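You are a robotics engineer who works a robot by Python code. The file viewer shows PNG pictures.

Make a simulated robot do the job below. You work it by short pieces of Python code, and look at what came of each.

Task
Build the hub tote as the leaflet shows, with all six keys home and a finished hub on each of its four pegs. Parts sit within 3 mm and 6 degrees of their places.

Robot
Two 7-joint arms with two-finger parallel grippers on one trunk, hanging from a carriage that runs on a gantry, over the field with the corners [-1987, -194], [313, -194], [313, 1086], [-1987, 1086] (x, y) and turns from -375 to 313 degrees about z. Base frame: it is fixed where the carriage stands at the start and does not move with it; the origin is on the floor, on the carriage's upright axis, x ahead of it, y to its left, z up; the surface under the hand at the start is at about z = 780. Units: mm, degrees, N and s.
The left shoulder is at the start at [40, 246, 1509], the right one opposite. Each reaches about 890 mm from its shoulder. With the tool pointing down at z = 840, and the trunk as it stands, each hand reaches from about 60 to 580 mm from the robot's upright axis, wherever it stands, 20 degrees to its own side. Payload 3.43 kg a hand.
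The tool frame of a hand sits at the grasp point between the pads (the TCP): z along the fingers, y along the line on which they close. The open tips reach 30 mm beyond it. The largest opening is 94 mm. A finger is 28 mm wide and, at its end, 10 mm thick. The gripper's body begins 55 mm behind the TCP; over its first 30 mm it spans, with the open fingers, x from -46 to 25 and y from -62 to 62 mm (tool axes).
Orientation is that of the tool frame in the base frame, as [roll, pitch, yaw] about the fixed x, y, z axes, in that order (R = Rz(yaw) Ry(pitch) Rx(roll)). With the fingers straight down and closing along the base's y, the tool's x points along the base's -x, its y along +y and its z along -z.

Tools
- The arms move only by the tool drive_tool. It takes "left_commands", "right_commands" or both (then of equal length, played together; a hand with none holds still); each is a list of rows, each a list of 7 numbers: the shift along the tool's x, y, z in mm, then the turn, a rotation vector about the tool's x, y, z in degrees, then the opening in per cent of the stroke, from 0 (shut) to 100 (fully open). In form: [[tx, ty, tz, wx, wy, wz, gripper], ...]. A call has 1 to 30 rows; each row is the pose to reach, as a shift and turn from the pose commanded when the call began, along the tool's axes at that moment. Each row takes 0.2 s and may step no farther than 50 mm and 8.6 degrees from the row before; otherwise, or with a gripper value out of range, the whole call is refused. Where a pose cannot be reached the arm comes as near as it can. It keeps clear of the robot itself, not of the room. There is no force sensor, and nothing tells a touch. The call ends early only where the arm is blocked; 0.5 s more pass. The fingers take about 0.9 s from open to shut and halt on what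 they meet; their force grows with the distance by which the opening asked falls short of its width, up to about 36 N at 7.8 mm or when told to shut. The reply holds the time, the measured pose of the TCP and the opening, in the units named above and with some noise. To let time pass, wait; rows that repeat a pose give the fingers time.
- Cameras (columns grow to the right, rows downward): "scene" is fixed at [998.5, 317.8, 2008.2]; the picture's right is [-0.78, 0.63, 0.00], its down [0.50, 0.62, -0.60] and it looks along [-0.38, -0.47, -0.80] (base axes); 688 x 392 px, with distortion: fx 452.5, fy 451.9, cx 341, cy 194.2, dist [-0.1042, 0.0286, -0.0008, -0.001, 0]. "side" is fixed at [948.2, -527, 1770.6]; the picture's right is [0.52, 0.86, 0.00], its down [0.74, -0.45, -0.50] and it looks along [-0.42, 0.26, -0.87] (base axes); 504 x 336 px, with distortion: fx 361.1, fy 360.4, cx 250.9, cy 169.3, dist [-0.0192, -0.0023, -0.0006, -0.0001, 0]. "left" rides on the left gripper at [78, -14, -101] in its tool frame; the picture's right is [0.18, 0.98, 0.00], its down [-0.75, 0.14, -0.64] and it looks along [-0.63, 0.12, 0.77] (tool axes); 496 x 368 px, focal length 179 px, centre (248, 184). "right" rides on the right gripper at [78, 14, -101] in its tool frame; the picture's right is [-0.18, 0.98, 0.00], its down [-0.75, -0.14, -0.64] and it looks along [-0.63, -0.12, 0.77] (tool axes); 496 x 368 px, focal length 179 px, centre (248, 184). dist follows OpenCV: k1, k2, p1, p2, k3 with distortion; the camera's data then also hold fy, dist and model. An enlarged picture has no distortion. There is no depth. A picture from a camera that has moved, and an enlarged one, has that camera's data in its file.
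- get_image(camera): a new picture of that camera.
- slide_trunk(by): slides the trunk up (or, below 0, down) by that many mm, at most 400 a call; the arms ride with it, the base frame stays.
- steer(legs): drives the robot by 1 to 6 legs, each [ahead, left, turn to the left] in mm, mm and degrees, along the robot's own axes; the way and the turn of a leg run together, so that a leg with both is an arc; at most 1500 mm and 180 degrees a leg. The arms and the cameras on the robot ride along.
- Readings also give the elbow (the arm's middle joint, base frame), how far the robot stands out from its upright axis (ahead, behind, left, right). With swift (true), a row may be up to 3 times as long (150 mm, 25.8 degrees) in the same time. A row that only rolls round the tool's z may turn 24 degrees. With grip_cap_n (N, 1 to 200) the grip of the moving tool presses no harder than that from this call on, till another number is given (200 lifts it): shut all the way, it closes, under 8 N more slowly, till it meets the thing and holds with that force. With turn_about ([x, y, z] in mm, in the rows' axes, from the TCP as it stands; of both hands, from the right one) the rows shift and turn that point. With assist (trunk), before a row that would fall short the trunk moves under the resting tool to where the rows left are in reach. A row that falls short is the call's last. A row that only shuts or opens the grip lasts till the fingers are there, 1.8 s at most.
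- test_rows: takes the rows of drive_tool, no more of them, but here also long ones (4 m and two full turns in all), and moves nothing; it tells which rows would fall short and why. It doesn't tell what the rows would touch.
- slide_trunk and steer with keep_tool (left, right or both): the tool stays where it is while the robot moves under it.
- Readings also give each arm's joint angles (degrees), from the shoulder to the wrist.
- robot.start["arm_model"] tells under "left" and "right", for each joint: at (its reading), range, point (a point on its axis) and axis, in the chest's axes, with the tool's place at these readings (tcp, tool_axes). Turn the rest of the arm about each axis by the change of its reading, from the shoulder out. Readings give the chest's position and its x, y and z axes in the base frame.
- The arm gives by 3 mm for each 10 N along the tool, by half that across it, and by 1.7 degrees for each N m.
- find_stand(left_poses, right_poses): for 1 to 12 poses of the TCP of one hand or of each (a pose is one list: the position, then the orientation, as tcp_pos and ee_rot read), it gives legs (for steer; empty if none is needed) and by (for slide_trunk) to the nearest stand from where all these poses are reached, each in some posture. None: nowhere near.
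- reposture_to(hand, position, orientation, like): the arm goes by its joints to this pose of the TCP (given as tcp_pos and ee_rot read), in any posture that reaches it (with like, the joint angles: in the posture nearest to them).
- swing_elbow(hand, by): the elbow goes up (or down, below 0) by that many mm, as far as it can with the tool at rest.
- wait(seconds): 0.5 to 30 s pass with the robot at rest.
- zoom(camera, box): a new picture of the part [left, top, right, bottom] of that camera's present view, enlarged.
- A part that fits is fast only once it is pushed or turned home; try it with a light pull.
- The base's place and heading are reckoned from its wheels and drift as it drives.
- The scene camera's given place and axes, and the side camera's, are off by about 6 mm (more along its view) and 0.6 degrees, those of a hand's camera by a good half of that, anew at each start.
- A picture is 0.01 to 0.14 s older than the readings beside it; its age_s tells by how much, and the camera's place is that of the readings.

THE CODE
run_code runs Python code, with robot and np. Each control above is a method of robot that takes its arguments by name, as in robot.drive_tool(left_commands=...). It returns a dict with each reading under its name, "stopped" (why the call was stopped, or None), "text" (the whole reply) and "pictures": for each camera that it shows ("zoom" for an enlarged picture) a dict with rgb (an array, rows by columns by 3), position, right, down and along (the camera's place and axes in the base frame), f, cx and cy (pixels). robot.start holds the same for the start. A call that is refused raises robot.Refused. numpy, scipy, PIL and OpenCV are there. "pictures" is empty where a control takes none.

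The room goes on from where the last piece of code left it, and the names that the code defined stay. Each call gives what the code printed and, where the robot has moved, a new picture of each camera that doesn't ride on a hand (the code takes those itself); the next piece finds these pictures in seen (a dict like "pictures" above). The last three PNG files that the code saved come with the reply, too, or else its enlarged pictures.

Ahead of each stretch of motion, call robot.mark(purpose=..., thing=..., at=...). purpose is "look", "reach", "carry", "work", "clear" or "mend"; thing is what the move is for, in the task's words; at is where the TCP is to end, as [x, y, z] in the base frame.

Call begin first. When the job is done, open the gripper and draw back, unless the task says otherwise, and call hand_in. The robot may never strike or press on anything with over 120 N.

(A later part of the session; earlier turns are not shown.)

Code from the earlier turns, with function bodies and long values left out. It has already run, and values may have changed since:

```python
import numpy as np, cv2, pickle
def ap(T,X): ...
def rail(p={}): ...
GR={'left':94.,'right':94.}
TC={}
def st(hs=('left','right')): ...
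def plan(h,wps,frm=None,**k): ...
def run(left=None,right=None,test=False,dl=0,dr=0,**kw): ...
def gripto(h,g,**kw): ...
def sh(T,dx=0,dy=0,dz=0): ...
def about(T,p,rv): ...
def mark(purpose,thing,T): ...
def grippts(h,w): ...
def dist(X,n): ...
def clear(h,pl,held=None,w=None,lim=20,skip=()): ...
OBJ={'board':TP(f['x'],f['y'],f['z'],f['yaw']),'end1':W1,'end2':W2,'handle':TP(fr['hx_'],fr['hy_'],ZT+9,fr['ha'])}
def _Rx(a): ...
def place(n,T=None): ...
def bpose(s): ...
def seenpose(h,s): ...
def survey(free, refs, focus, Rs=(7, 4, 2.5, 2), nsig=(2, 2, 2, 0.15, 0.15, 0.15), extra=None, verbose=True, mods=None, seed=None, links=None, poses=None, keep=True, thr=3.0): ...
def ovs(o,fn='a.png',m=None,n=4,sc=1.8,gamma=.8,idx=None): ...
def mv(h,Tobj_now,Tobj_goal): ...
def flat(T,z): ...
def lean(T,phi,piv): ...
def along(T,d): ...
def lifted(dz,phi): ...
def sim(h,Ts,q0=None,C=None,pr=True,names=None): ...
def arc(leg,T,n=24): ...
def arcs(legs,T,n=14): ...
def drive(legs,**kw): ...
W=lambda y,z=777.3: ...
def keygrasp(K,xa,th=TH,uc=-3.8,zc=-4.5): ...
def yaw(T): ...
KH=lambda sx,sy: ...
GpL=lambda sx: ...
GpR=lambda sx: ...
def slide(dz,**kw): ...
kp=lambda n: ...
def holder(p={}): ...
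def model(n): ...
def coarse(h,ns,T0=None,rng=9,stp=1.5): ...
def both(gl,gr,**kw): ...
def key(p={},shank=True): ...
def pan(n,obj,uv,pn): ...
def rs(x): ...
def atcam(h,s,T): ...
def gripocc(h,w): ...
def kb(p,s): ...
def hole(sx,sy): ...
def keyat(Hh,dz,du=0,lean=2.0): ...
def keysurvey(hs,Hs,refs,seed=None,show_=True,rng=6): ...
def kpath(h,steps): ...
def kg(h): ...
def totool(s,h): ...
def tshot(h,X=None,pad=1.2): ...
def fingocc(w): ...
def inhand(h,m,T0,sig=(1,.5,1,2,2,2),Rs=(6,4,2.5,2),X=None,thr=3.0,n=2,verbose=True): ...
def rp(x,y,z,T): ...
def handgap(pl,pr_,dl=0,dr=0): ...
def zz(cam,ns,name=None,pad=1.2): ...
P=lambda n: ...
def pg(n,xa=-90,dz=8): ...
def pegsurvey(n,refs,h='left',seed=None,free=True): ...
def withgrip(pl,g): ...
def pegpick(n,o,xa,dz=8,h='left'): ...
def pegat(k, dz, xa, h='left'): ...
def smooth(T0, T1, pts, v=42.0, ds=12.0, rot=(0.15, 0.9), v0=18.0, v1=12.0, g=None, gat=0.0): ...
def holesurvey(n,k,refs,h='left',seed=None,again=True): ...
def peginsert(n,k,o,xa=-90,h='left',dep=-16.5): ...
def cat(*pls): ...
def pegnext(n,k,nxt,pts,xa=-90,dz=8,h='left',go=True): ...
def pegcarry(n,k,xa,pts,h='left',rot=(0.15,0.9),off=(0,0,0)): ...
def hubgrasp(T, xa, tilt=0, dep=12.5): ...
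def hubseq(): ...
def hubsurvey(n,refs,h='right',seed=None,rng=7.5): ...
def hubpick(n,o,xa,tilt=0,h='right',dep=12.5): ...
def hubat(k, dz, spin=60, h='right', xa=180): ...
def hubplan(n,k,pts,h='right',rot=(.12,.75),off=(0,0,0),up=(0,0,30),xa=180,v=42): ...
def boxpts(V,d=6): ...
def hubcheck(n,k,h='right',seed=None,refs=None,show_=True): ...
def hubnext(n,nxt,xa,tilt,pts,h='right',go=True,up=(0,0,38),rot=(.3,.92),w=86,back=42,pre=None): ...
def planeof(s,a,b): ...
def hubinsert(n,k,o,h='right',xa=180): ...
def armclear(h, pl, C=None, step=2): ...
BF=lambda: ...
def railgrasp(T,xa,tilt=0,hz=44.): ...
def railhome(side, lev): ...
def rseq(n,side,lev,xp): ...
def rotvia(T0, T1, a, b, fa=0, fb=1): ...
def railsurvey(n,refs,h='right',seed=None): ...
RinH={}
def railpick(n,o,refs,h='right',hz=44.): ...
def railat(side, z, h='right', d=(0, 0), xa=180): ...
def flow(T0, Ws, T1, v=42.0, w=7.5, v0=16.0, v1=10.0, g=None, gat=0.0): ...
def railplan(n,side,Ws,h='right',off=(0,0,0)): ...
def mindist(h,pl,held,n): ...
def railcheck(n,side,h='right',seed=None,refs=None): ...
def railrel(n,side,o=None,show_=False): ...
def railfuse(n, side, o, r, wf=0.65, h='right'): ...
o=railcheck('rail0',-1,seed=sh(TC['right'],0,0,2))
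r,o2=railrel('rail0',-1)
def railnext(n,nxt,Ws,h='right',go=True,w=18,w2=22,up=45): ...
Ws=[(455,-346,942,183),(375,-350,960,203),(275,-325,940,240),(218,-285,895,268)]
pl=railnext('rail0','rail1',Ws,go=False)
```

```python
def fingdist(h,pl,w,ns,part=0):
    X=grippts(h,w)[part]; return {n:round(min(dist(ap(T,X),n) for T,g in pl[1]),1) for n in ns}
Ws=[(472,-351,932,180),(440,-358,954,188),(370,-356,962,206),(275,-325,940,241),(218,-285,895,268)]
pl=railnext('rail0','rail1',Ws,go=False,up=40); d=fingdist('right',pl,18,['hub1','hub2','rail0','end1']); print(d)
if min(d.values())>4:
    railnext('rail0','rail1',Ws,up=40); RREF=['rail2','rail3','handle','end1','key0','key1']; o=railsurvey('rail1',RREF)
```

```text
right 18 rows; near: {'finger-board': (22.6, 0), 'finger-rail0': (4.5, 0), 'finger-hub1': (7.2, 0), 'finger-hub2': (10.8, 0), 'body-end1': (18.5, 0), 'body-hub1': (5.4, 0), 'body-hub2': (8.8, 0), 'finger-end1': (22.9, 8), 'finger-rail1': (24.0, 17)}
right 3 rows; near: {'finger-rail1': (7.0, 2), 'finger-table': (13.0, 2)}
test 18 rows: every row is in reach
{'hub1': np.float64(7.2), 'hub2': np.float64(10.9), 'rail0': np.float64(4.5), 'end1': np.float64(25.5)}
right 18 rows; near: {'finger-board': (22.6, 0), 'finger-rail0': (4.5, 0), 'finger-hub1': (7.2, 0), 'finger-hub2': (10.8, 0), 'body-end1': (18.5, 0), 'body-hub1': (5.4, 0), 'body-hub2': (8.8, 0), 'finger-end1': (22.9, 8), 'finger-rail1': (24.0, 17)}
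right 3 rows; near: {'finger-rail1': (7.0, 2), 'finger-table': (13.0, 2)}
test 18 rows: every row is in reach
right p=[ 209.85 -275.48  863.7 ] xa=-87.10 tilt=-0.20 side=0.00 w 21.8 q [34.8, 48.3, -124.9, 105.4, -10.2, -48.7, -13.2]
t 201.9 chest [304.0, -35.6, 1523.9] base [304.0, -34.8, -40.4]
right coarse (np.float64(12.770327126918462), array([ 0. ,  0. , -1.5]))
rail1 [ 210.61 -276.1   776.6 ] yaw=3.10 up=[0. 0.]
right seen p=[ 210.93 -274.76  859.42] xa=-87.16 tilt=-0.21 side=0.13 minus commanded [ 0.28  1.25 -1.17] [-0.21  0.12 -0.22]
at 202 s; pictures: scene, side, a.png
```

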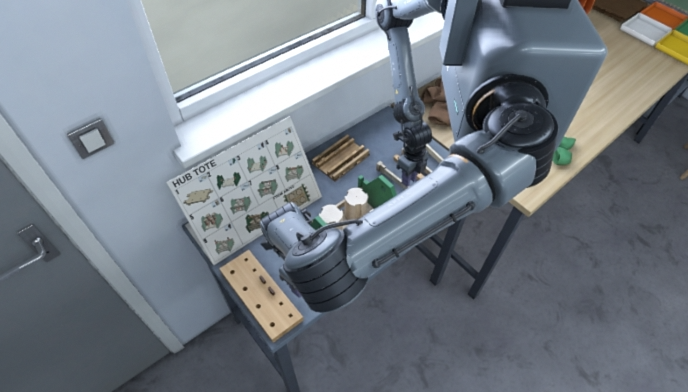

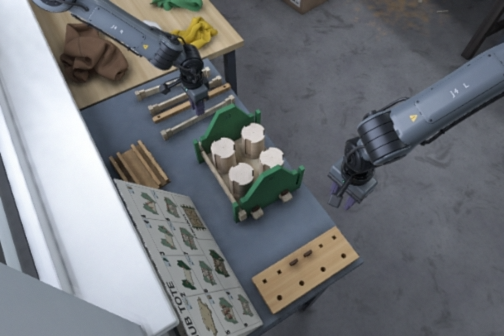

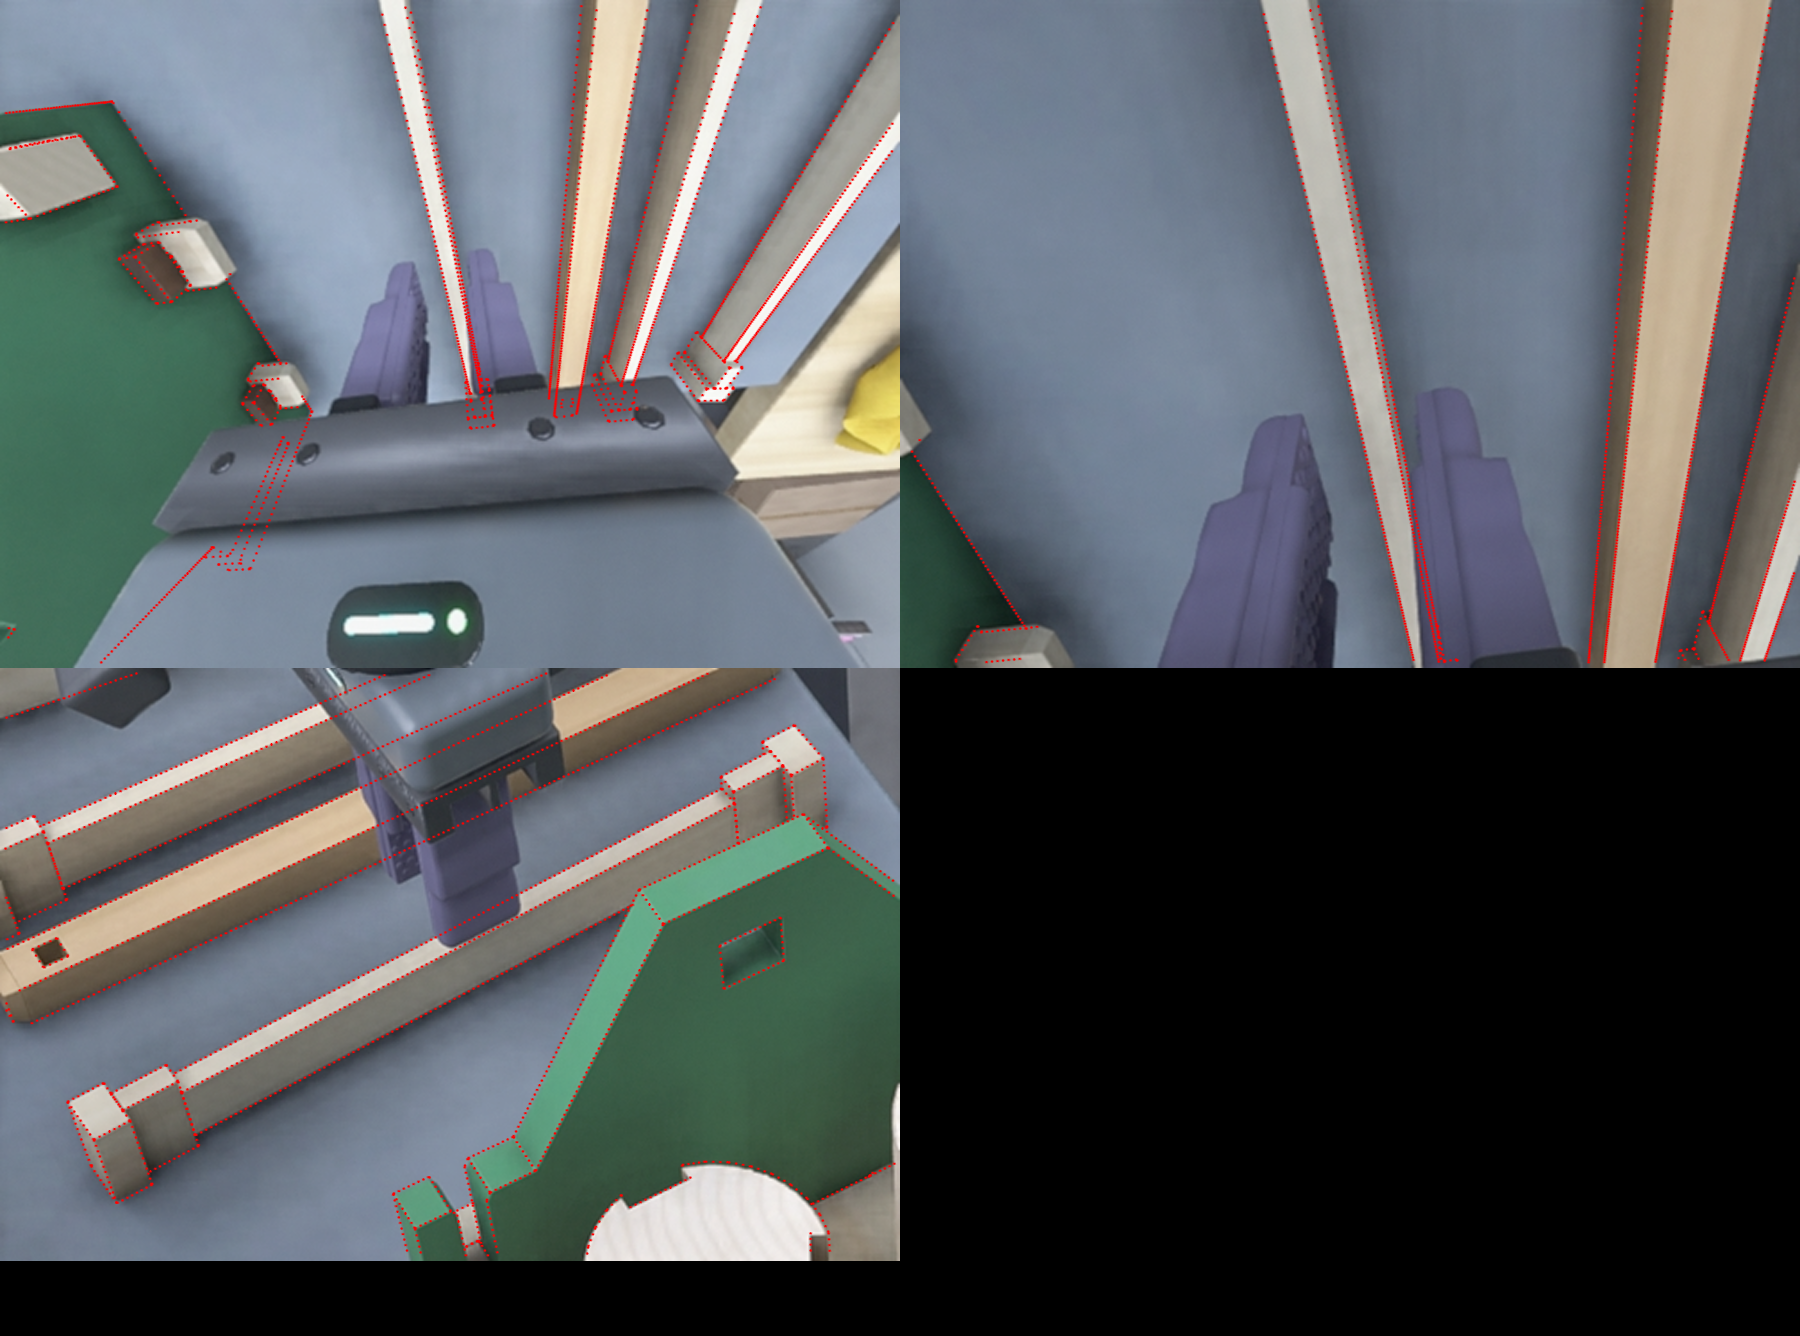

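```python
o=railpick('rail1',o,RREF+['rail0'])
WsP=[(210,-252,892,263),(214,-200,932,239),(232,-160,958,210),(285,-142,968,185),(385,-140,968,179.5),(460,-146,962,179.5)]
pl=railplan('rail1',1,WsP); d=mindist('right',(pl[0],pl[1][:-4]),rail().tf(RinH['right']),'end1'); print(d); armclear('right',pl)
sim('right',[t for t,g in pl[1]][3::3])
```

```text
right 5 rows; near: {'finger-rail1': (6.9, 2), 'finger-table': (13.0, 4)}
right p=[ 209.95 -275.28  824.  ] xa=-86.50 tilt=0.10 side=-0.20 w 6.6 q [31.9, 44.1, -124.7, 96.4, -7.5, -43.7, -14.3]
t 203.9 chest [303.9, -35.6, 1523.9] base [304.0, -34.8, -40.4]
rail1 [ 209.62 -276.17  776.76] yaw=3.19 up=[-0.15  0.04]
right seen p=[ 209.61 -275.86  819.89] xa=-86.65 tilt=0.04 side=-0.17 minus commanded [-1.    0.24 -0.71] [ 0.05 -0.16  0.25]
rail in hand (world fit) [ 0.34  0.13 43.13] axis [-1. -0.  0.] up [-0. -0. -1.]
n [90, 90] med|r| 0.11 x=0.09(0.11) y=0.00(0.00) z=-0.14(0.29) a=0.15(0.29) b=-0.15(0.16) c=0.04(0.09)
rail in hand [ 0.35  0.04 43.28] axis [-57.3   -0.11  -0.06] up [  0.06   0.13 -57.3 ]
p=[ 477.79 -148.78  948.28] xa=179.64 tilt=-0.06 side=0.13
right 22 rows; near: {'finger-table': (16.8, 0), 'held-table': (3.3, 0), 'held-end1': (10.2, 21), 'held-hub0': (6.8, 21), 'held-hub3': (6.9, 21), 'held-end2': (9.9, 21), 'finger-hub0': (13.6, 21), 'finger-hub3': (14.1, 21)}
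test 22 rows: every row is in reach
23.37463655719887
forearm surface to {'sill': (90, 1), 'end1': (75, 5), 'end2': (96, 21)} end q [ -6.  10. -54.  99. -20. -87.  35.]
   0 [  31   51 -120  113  -11  -56   -3] minqual 23 self 194 elbow [  97 -504 1314] 
   1 [  23   50 -114  119  -10  -65   14] minqual 24 self 179 elbow [  78 -485 1300] 
   2 [  14   49 -106  122   -7  -72   29] minqual 21 self 155 elbow [  61 -459 1283] 
   3 [  3  45 -93 123  -4 -77  39] minqual 21 self 140 elbow [  41 -423 1264] 
   4 [-11  31 -68 117  -6 -85  37] minqual 21 self 131 elbow [  42 -330 1222] 
   5 [ -9  14 -58 106  -9 -89  28] minqual 20 self 119 elbow [ 110 -270 1191] 
   6 [ -6  10 -56  99 -10 -87  26] minqual 21 self 109 elbow [ 137 -260 1186]
at 204 s; pictures: scene, side, a.png, b.png
```

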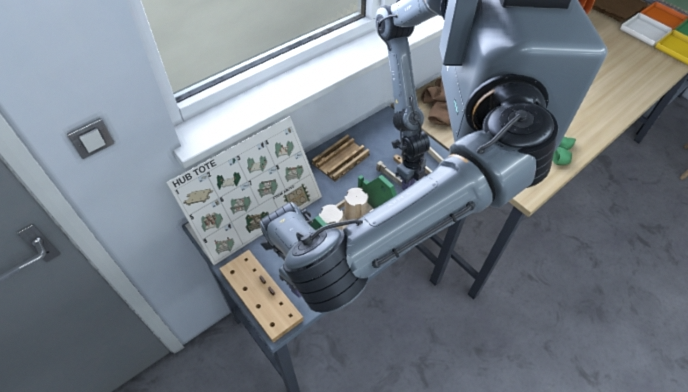

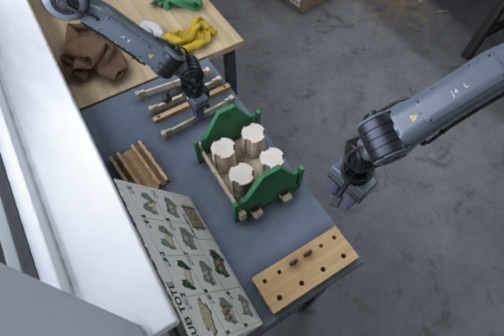

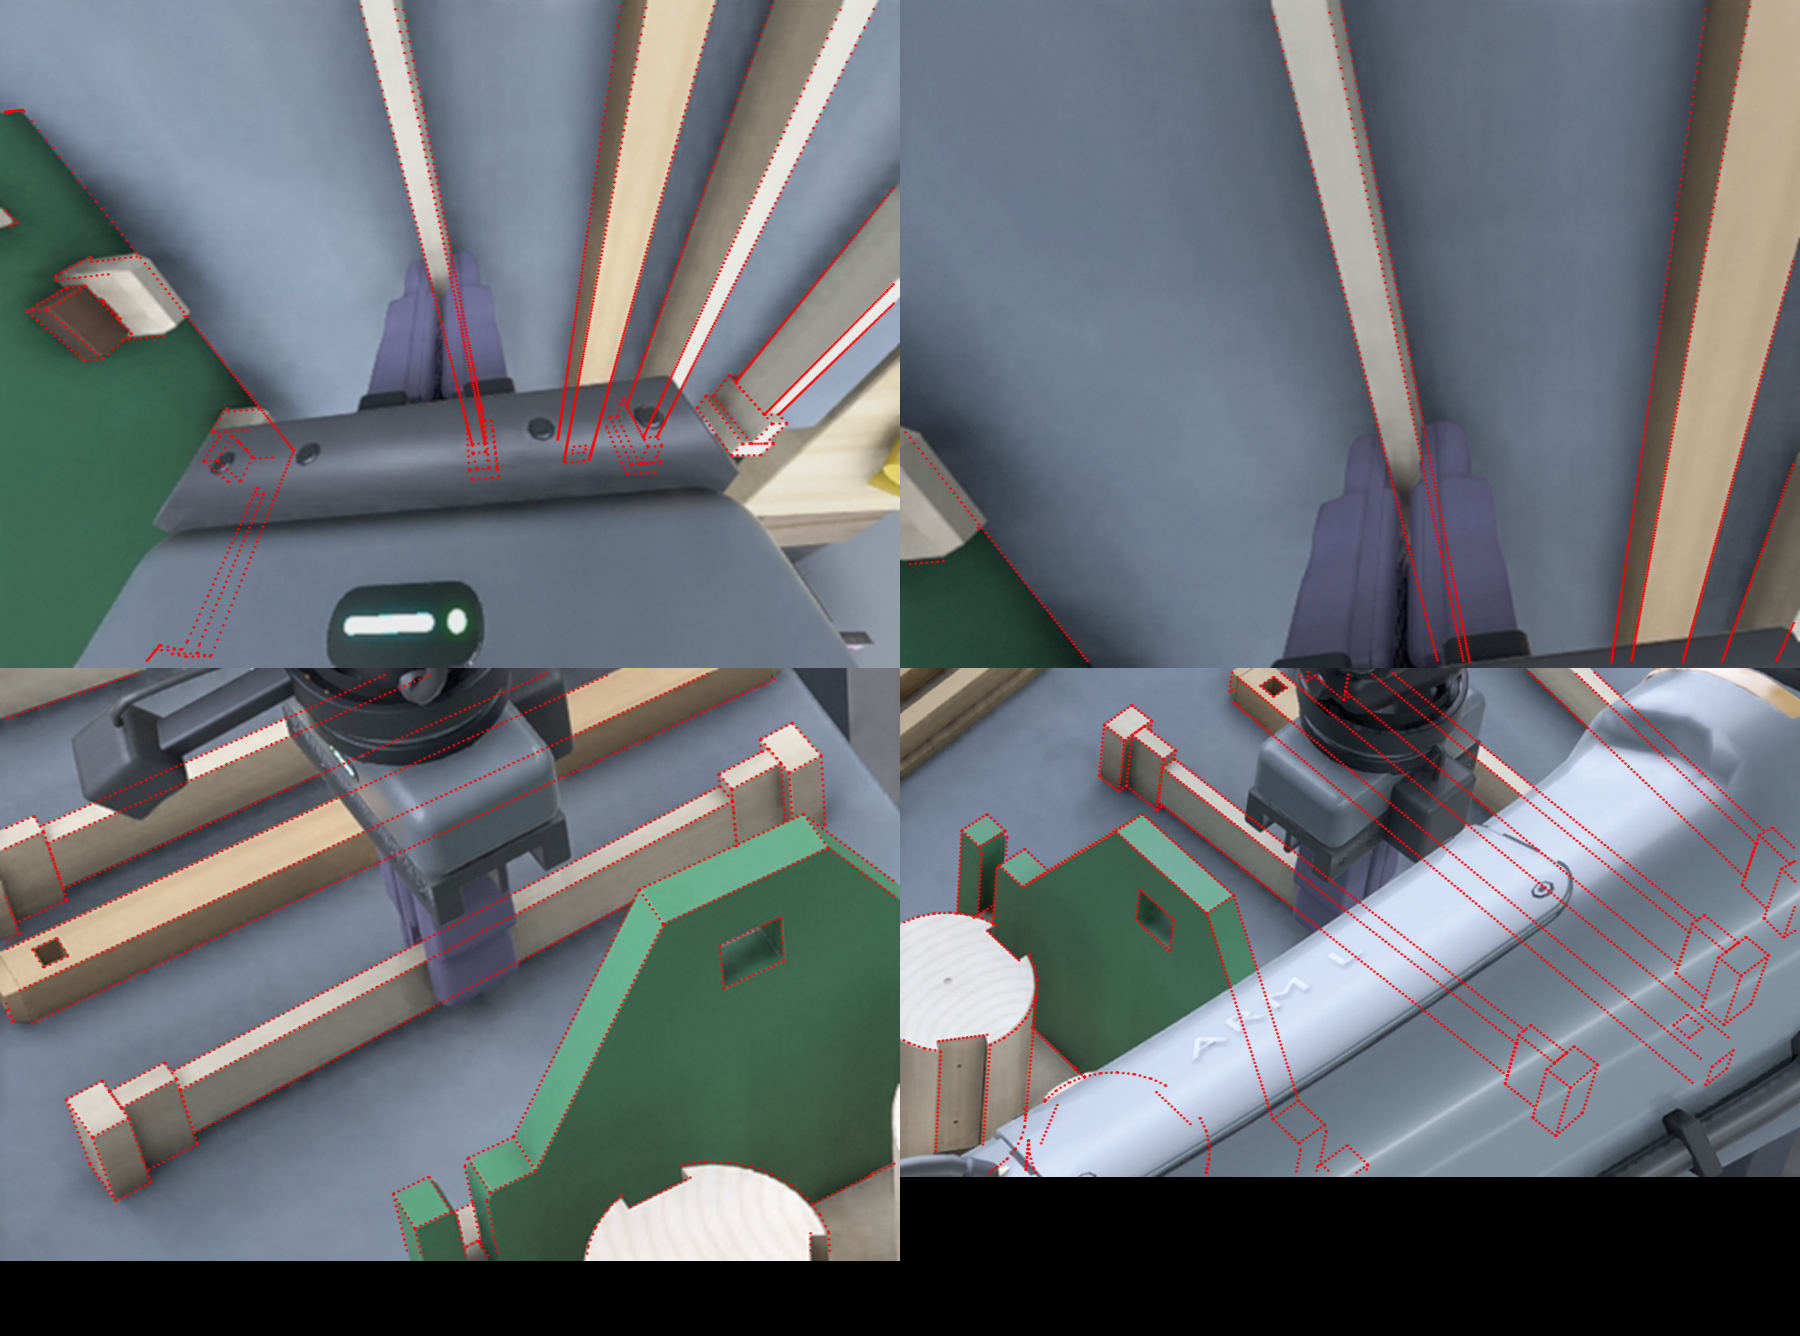

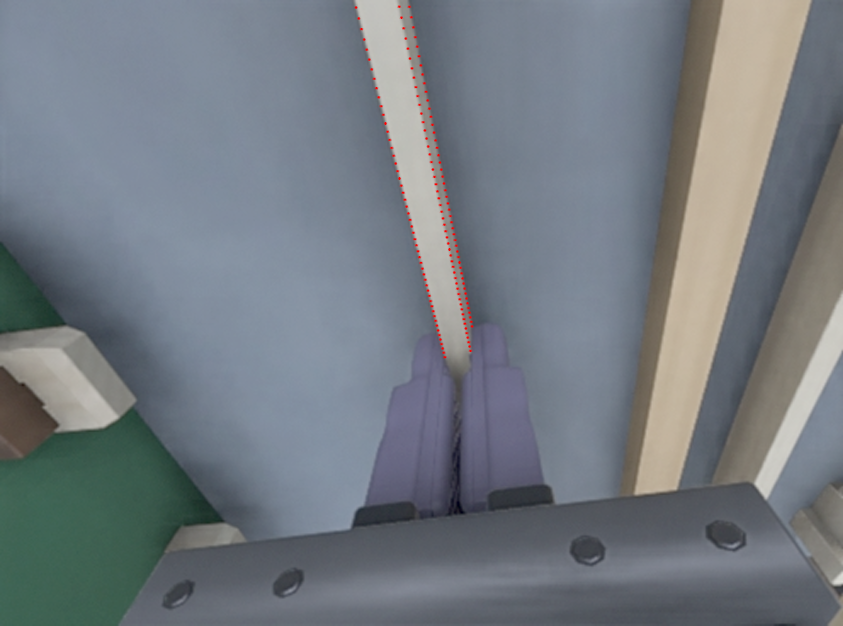

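```python
pl=railplan('rail1',1,WsP,off=(0,1,2))
mark('carry','rail',pl[1][-1][0]); run(right=pl); st(['right']); o=railcheck('rail1',1); r,o2=railrel('rail1',1)
```

```text
p=[ 477.79 -147.78  950.28] xa=179.64 tilt=-0.06 side=0.13
right 22 rows; near: {'finger-table': (16.8, 0), 'held-table': (3.3, 0), 'held-end1': (12.2, 21), 'held-hub0': (7.8, 21), 'held-hub3': (7.9, 21), 'held-end2': (11.9, 21), 'finger-hub0': (15.0, 21), 'finger-hub3': (14.7, 21)}
test 22 rows: every row is in reach
right p=[ 478.26 -148.8   956.2 ] xa=179.30 tilt=-0.00 side=-0.20 w 6.6 q [-6.4, 10.5, -56.8, 100.5, -5.3, -88.3, 22.8]
t 208.7 chest [304.0, -35.6, 1524.2] base [304.0, -34.8, -40.4]
right coarse (np.float64(12.136676902520765), array([ 1.5, -1.5,  3. ]))
right seen p=[ 479.41 -149.69  951.59] xa=179.36 tilt=-0.04 side=-0.17 minus commanded [ 1.62 -1.91  1.32] [-0.3  -0.01 -0.28]
hand camera -x neck: across -0.40 z 908.0 | +x neck: across -1.39 z 908.4 | along 1.64
rail1 [ 478.88 -149.74  908.22] yaw=-90.78 up=[ 0.03 -0.38]
fixed cameras -x neck: across -0.47 z 908.3 | +x neck: across -1.71 z 908.1 | along 1.48
rail1 [ 478.74 -149.62  908.21] yaw=-90.78 up=[ 0.08 -0.4 ]
end1 [ 359.18 -244.02  776.81] yaw=89.51 up=[0.02 0.01]
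end2 [ 594.14 -245.84  777.03] yaw=89.50 up=[0.03 0.01]
end1 neck across(+y) -0.11 head gap 0.31 height 131.6 end shift [-0.05  0.34  0.01]
end2 neck across(+y) -1.46 head gap 2.70 height 131.0 end shift [ 0.18 -0.72 -0.02]
at 209 s; pictures: scene, side, a.png
```

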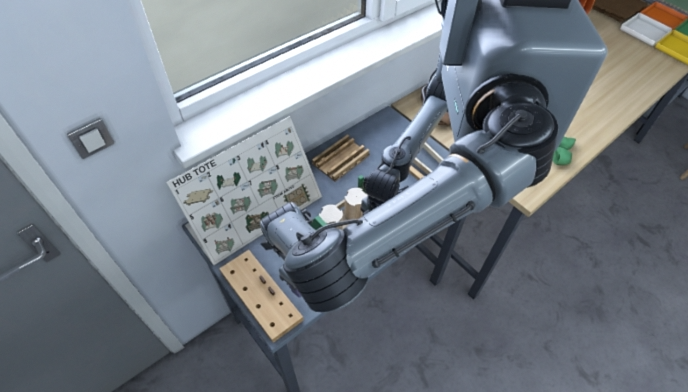

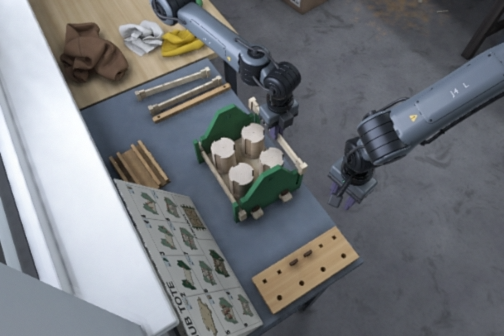

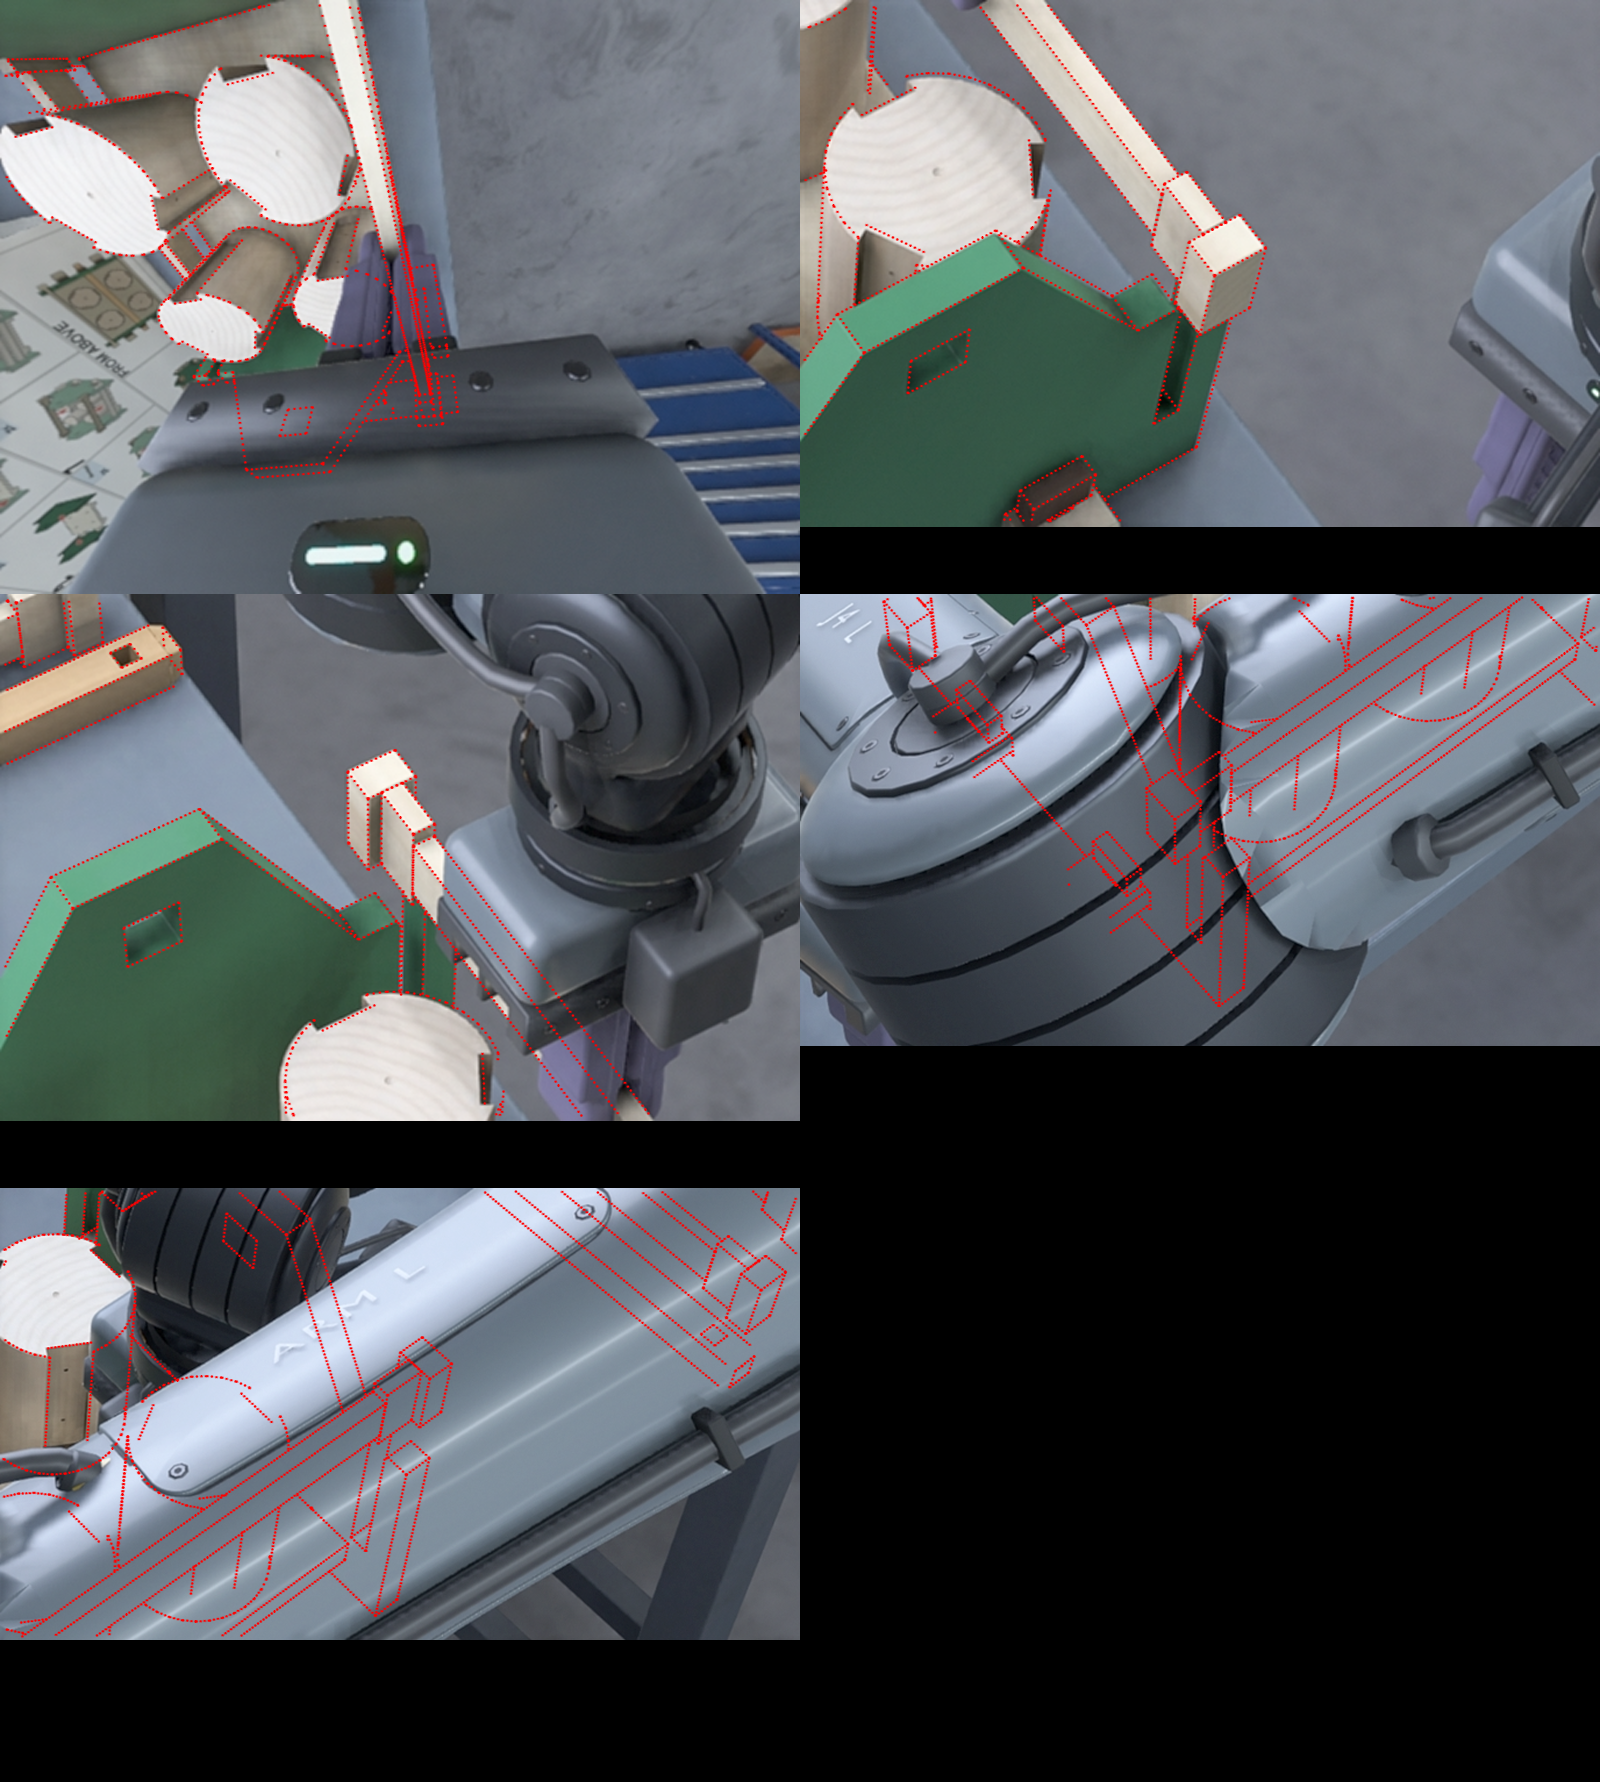

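```python
def railstart(n,side,o,r,h='right'):
    TC[h]=railfuse(n,side,o,r,wf=.5)
    pl=plan(h,[(railat(side,899),{'v':5}),(railat(side,888),{'v':4.5})],sm=1)
    mark('carry','rail',pl[1][-1][0]); run(**{h:pl}); st([h])
    o=railcheck(n,side,seed=TC[h]); r,o2=railrel(n,side); return o,r
o,r=railstart('rail1',1,o,r)
```

```text
hand [-0.4  -1.39] 1.64 fixed [-0.11 -1.46] 1.2
right p=[ 476.56 -148.3   934.4 ] xa=179.80 tilt=0.10 side=-0.20 w 6.6 q [-5.9, 10.5, -57.6, 97.0, -5.1, -85.0, 23.0]
t 210.2 chest [303.9, -35.6, 1524.2] base [304.0, -34.8, -40.4]
right seen p=[ 478.04 -147.34  930.62] xa=179.43 tilt=-0.14 side=-0.42 minus commanded [ 0.18  1.13 -0.74] [ 0.15 -0.01 -0.17]
hand camera -x neck: across 1.45 z 886.6 | +x neck: across 0.91 z 887.5 | along 0.18
rail1 [ 476.72 -147.86  887.11] yaw=-90.34 up=[ 0.05 -0.27]
fixed cameras -x neck: across 0.48 z 887.2 | +x neck: across 1.06 z 887.0 | along -0.69
rail1 [ 476.56 -147.83  887.11] yaw=-90.30 up=[ 0.14 -0.32]
end1 [ 359.21 -244.08  776.81] yaw=89.51 up=[0.02 0.01]
end2 [ 594.12 -245.85  777.03] yaw=89.50 up=[0.03 0.01]
end1 neck across(+y) 0.75 head gap 2.53 height 110.6 end shift [-0.01  0.29 -0.  ]
end2 neck across(+y) 1.29 head gap 0.54 height 109.8 end shift [ 0.17 -0.73 -0.02]
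at 210 s; pictures: scene, side, a.png
```

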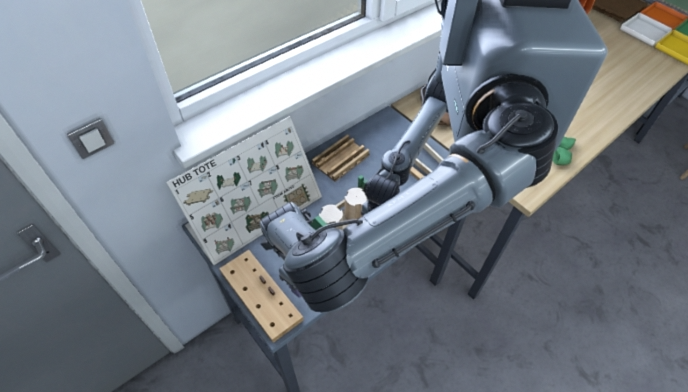

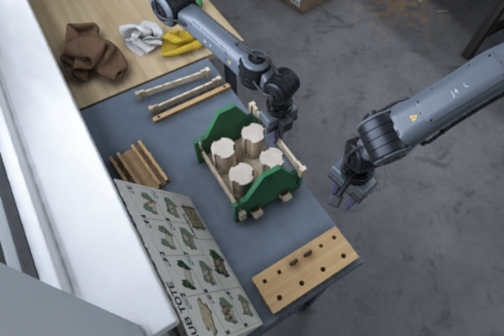

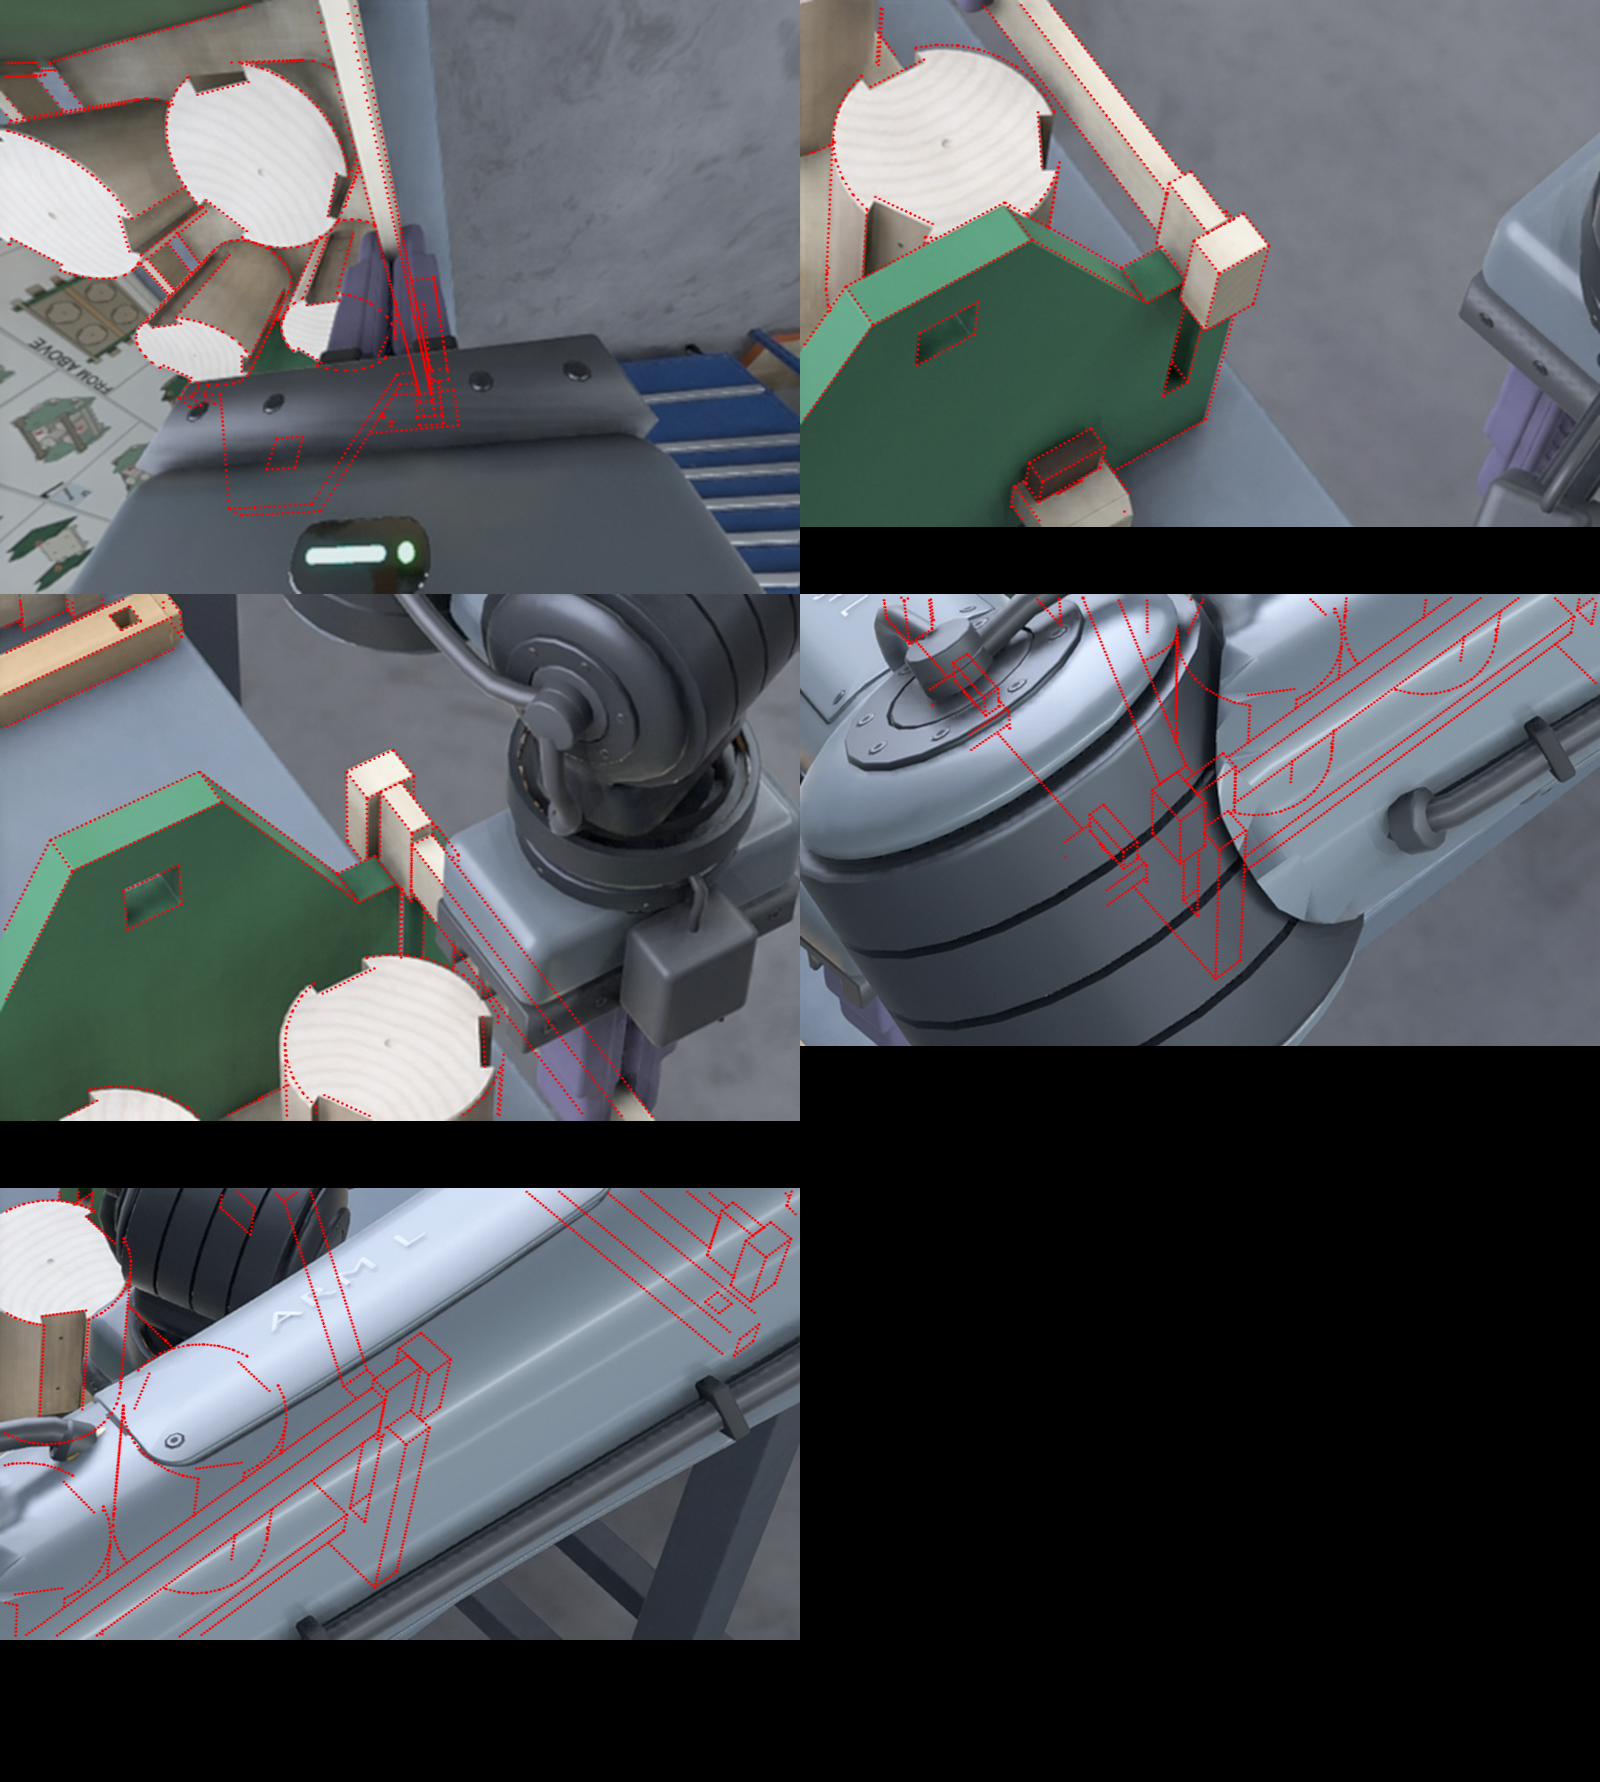

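```python
def raildown(n,side,lev,o,r,h='right',gain=.7):
    Tn=railfuse(n,side,o,r,wf=.5); z=816.6+36*lev; Tn[:2,3]=TC[h][:2,3]+gain*(Tn[:2,3]-TC[h][:2,3]); TC[h]=Tn
    pl=plan(h,[(railat(side,878),{'v':10}),(railat(side,z+7),{'v':16}),(railat(side,z-2.2),{'v':5})],sm=1.2)
    clear(h,pl,w=8,skip=(n,),lim=20); clear(h,(pl[1][-1][0],pl[1][-1:]),w=18,skip=(n,),lim=20); armclear(h,pl)
    mark('work','rail: press home in the slots',pl[1][-1][0]); run(**{h:pl}); st([h])
    o=railcheck(n,side,seed=sh(TC[h],0,0,2)); r,o2=railrel(n,side); return o,r
o,r=raildown('rail1',1,0,o,r)
```

```text
hand [1.45 0.91] 0.18 fixed [0.75 1.29] -1.0
right 8 rows; near: {'finger-hub0': (11.3, 1), 'finger-hub3': (11.5, 1), 'body-hub0': (8.0, 7), 'body-hub3': (7.2, 7), 'finger-board': (17.0, 7)}
right 1 rows; near: {'finger-board': (17.0, 0), 'finger-hub0': (8.4, 0), 'finger-hub3': (8.5, 0), 'body-hub0': (6.8, 0), 'body-hub3': (6.5, 0)}
forearm surface to {'end1': (30, 7), 'end2': (44, 7)} end q [ -3.   7. -60.  81.  -4. -73.  24.]
right p=[ 477.96 -148.    862.8 ] xa=179.79 tilt=0.10 side=-0.60 w 6.6 q [-2.8, 8.0, -59.9, 82.0, -3.7, -73.7, 23.5]
t 211.9 chest [303.6, -35.7, 1524.4] base [304.0, -34.8, -40.4]
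right seen p=[ 480.   -147.62  859.64] xa=179.19 tilt=0.16 side=-0.70 minus commanded [1.99 0.78 1.67] [-0.13 -0.51 -0.37]
hand camera -x neck: across 1.53 z 814.7 | +x neck: across -0.17 z 817.2 | along 2.37
rail1 [ 479.67 -148.45  815.92] yaw=-90.70 up=[-0.54  0.32]
fixed cameras -x neck: across 0.64 z 814.8 | +x neck: across -0.25 z 817.0 | along 2.26
rail1 [ 479.55 -148.51  815.9 ] yaw=-90.60 up=[-0.5   0.31]
end1 [ 360.19 -244.02  776.79] yaw=89.51 up=[0.02 0.01]
end2 [ 594.75 -245.8   777.01] yaw=89.50 up=[0.03 0.01]
end1 neck across(+y) 0.65 head gap 0.48 height 38.1 end shift [ 0.97  0.34 -0.02]
end2 neck across(+y) -0.02 head gap 2.93 height 39.9 end shift [ 0.8  -0.69 -0.04]
at 212 s; pictures: scene, side, a.png
```

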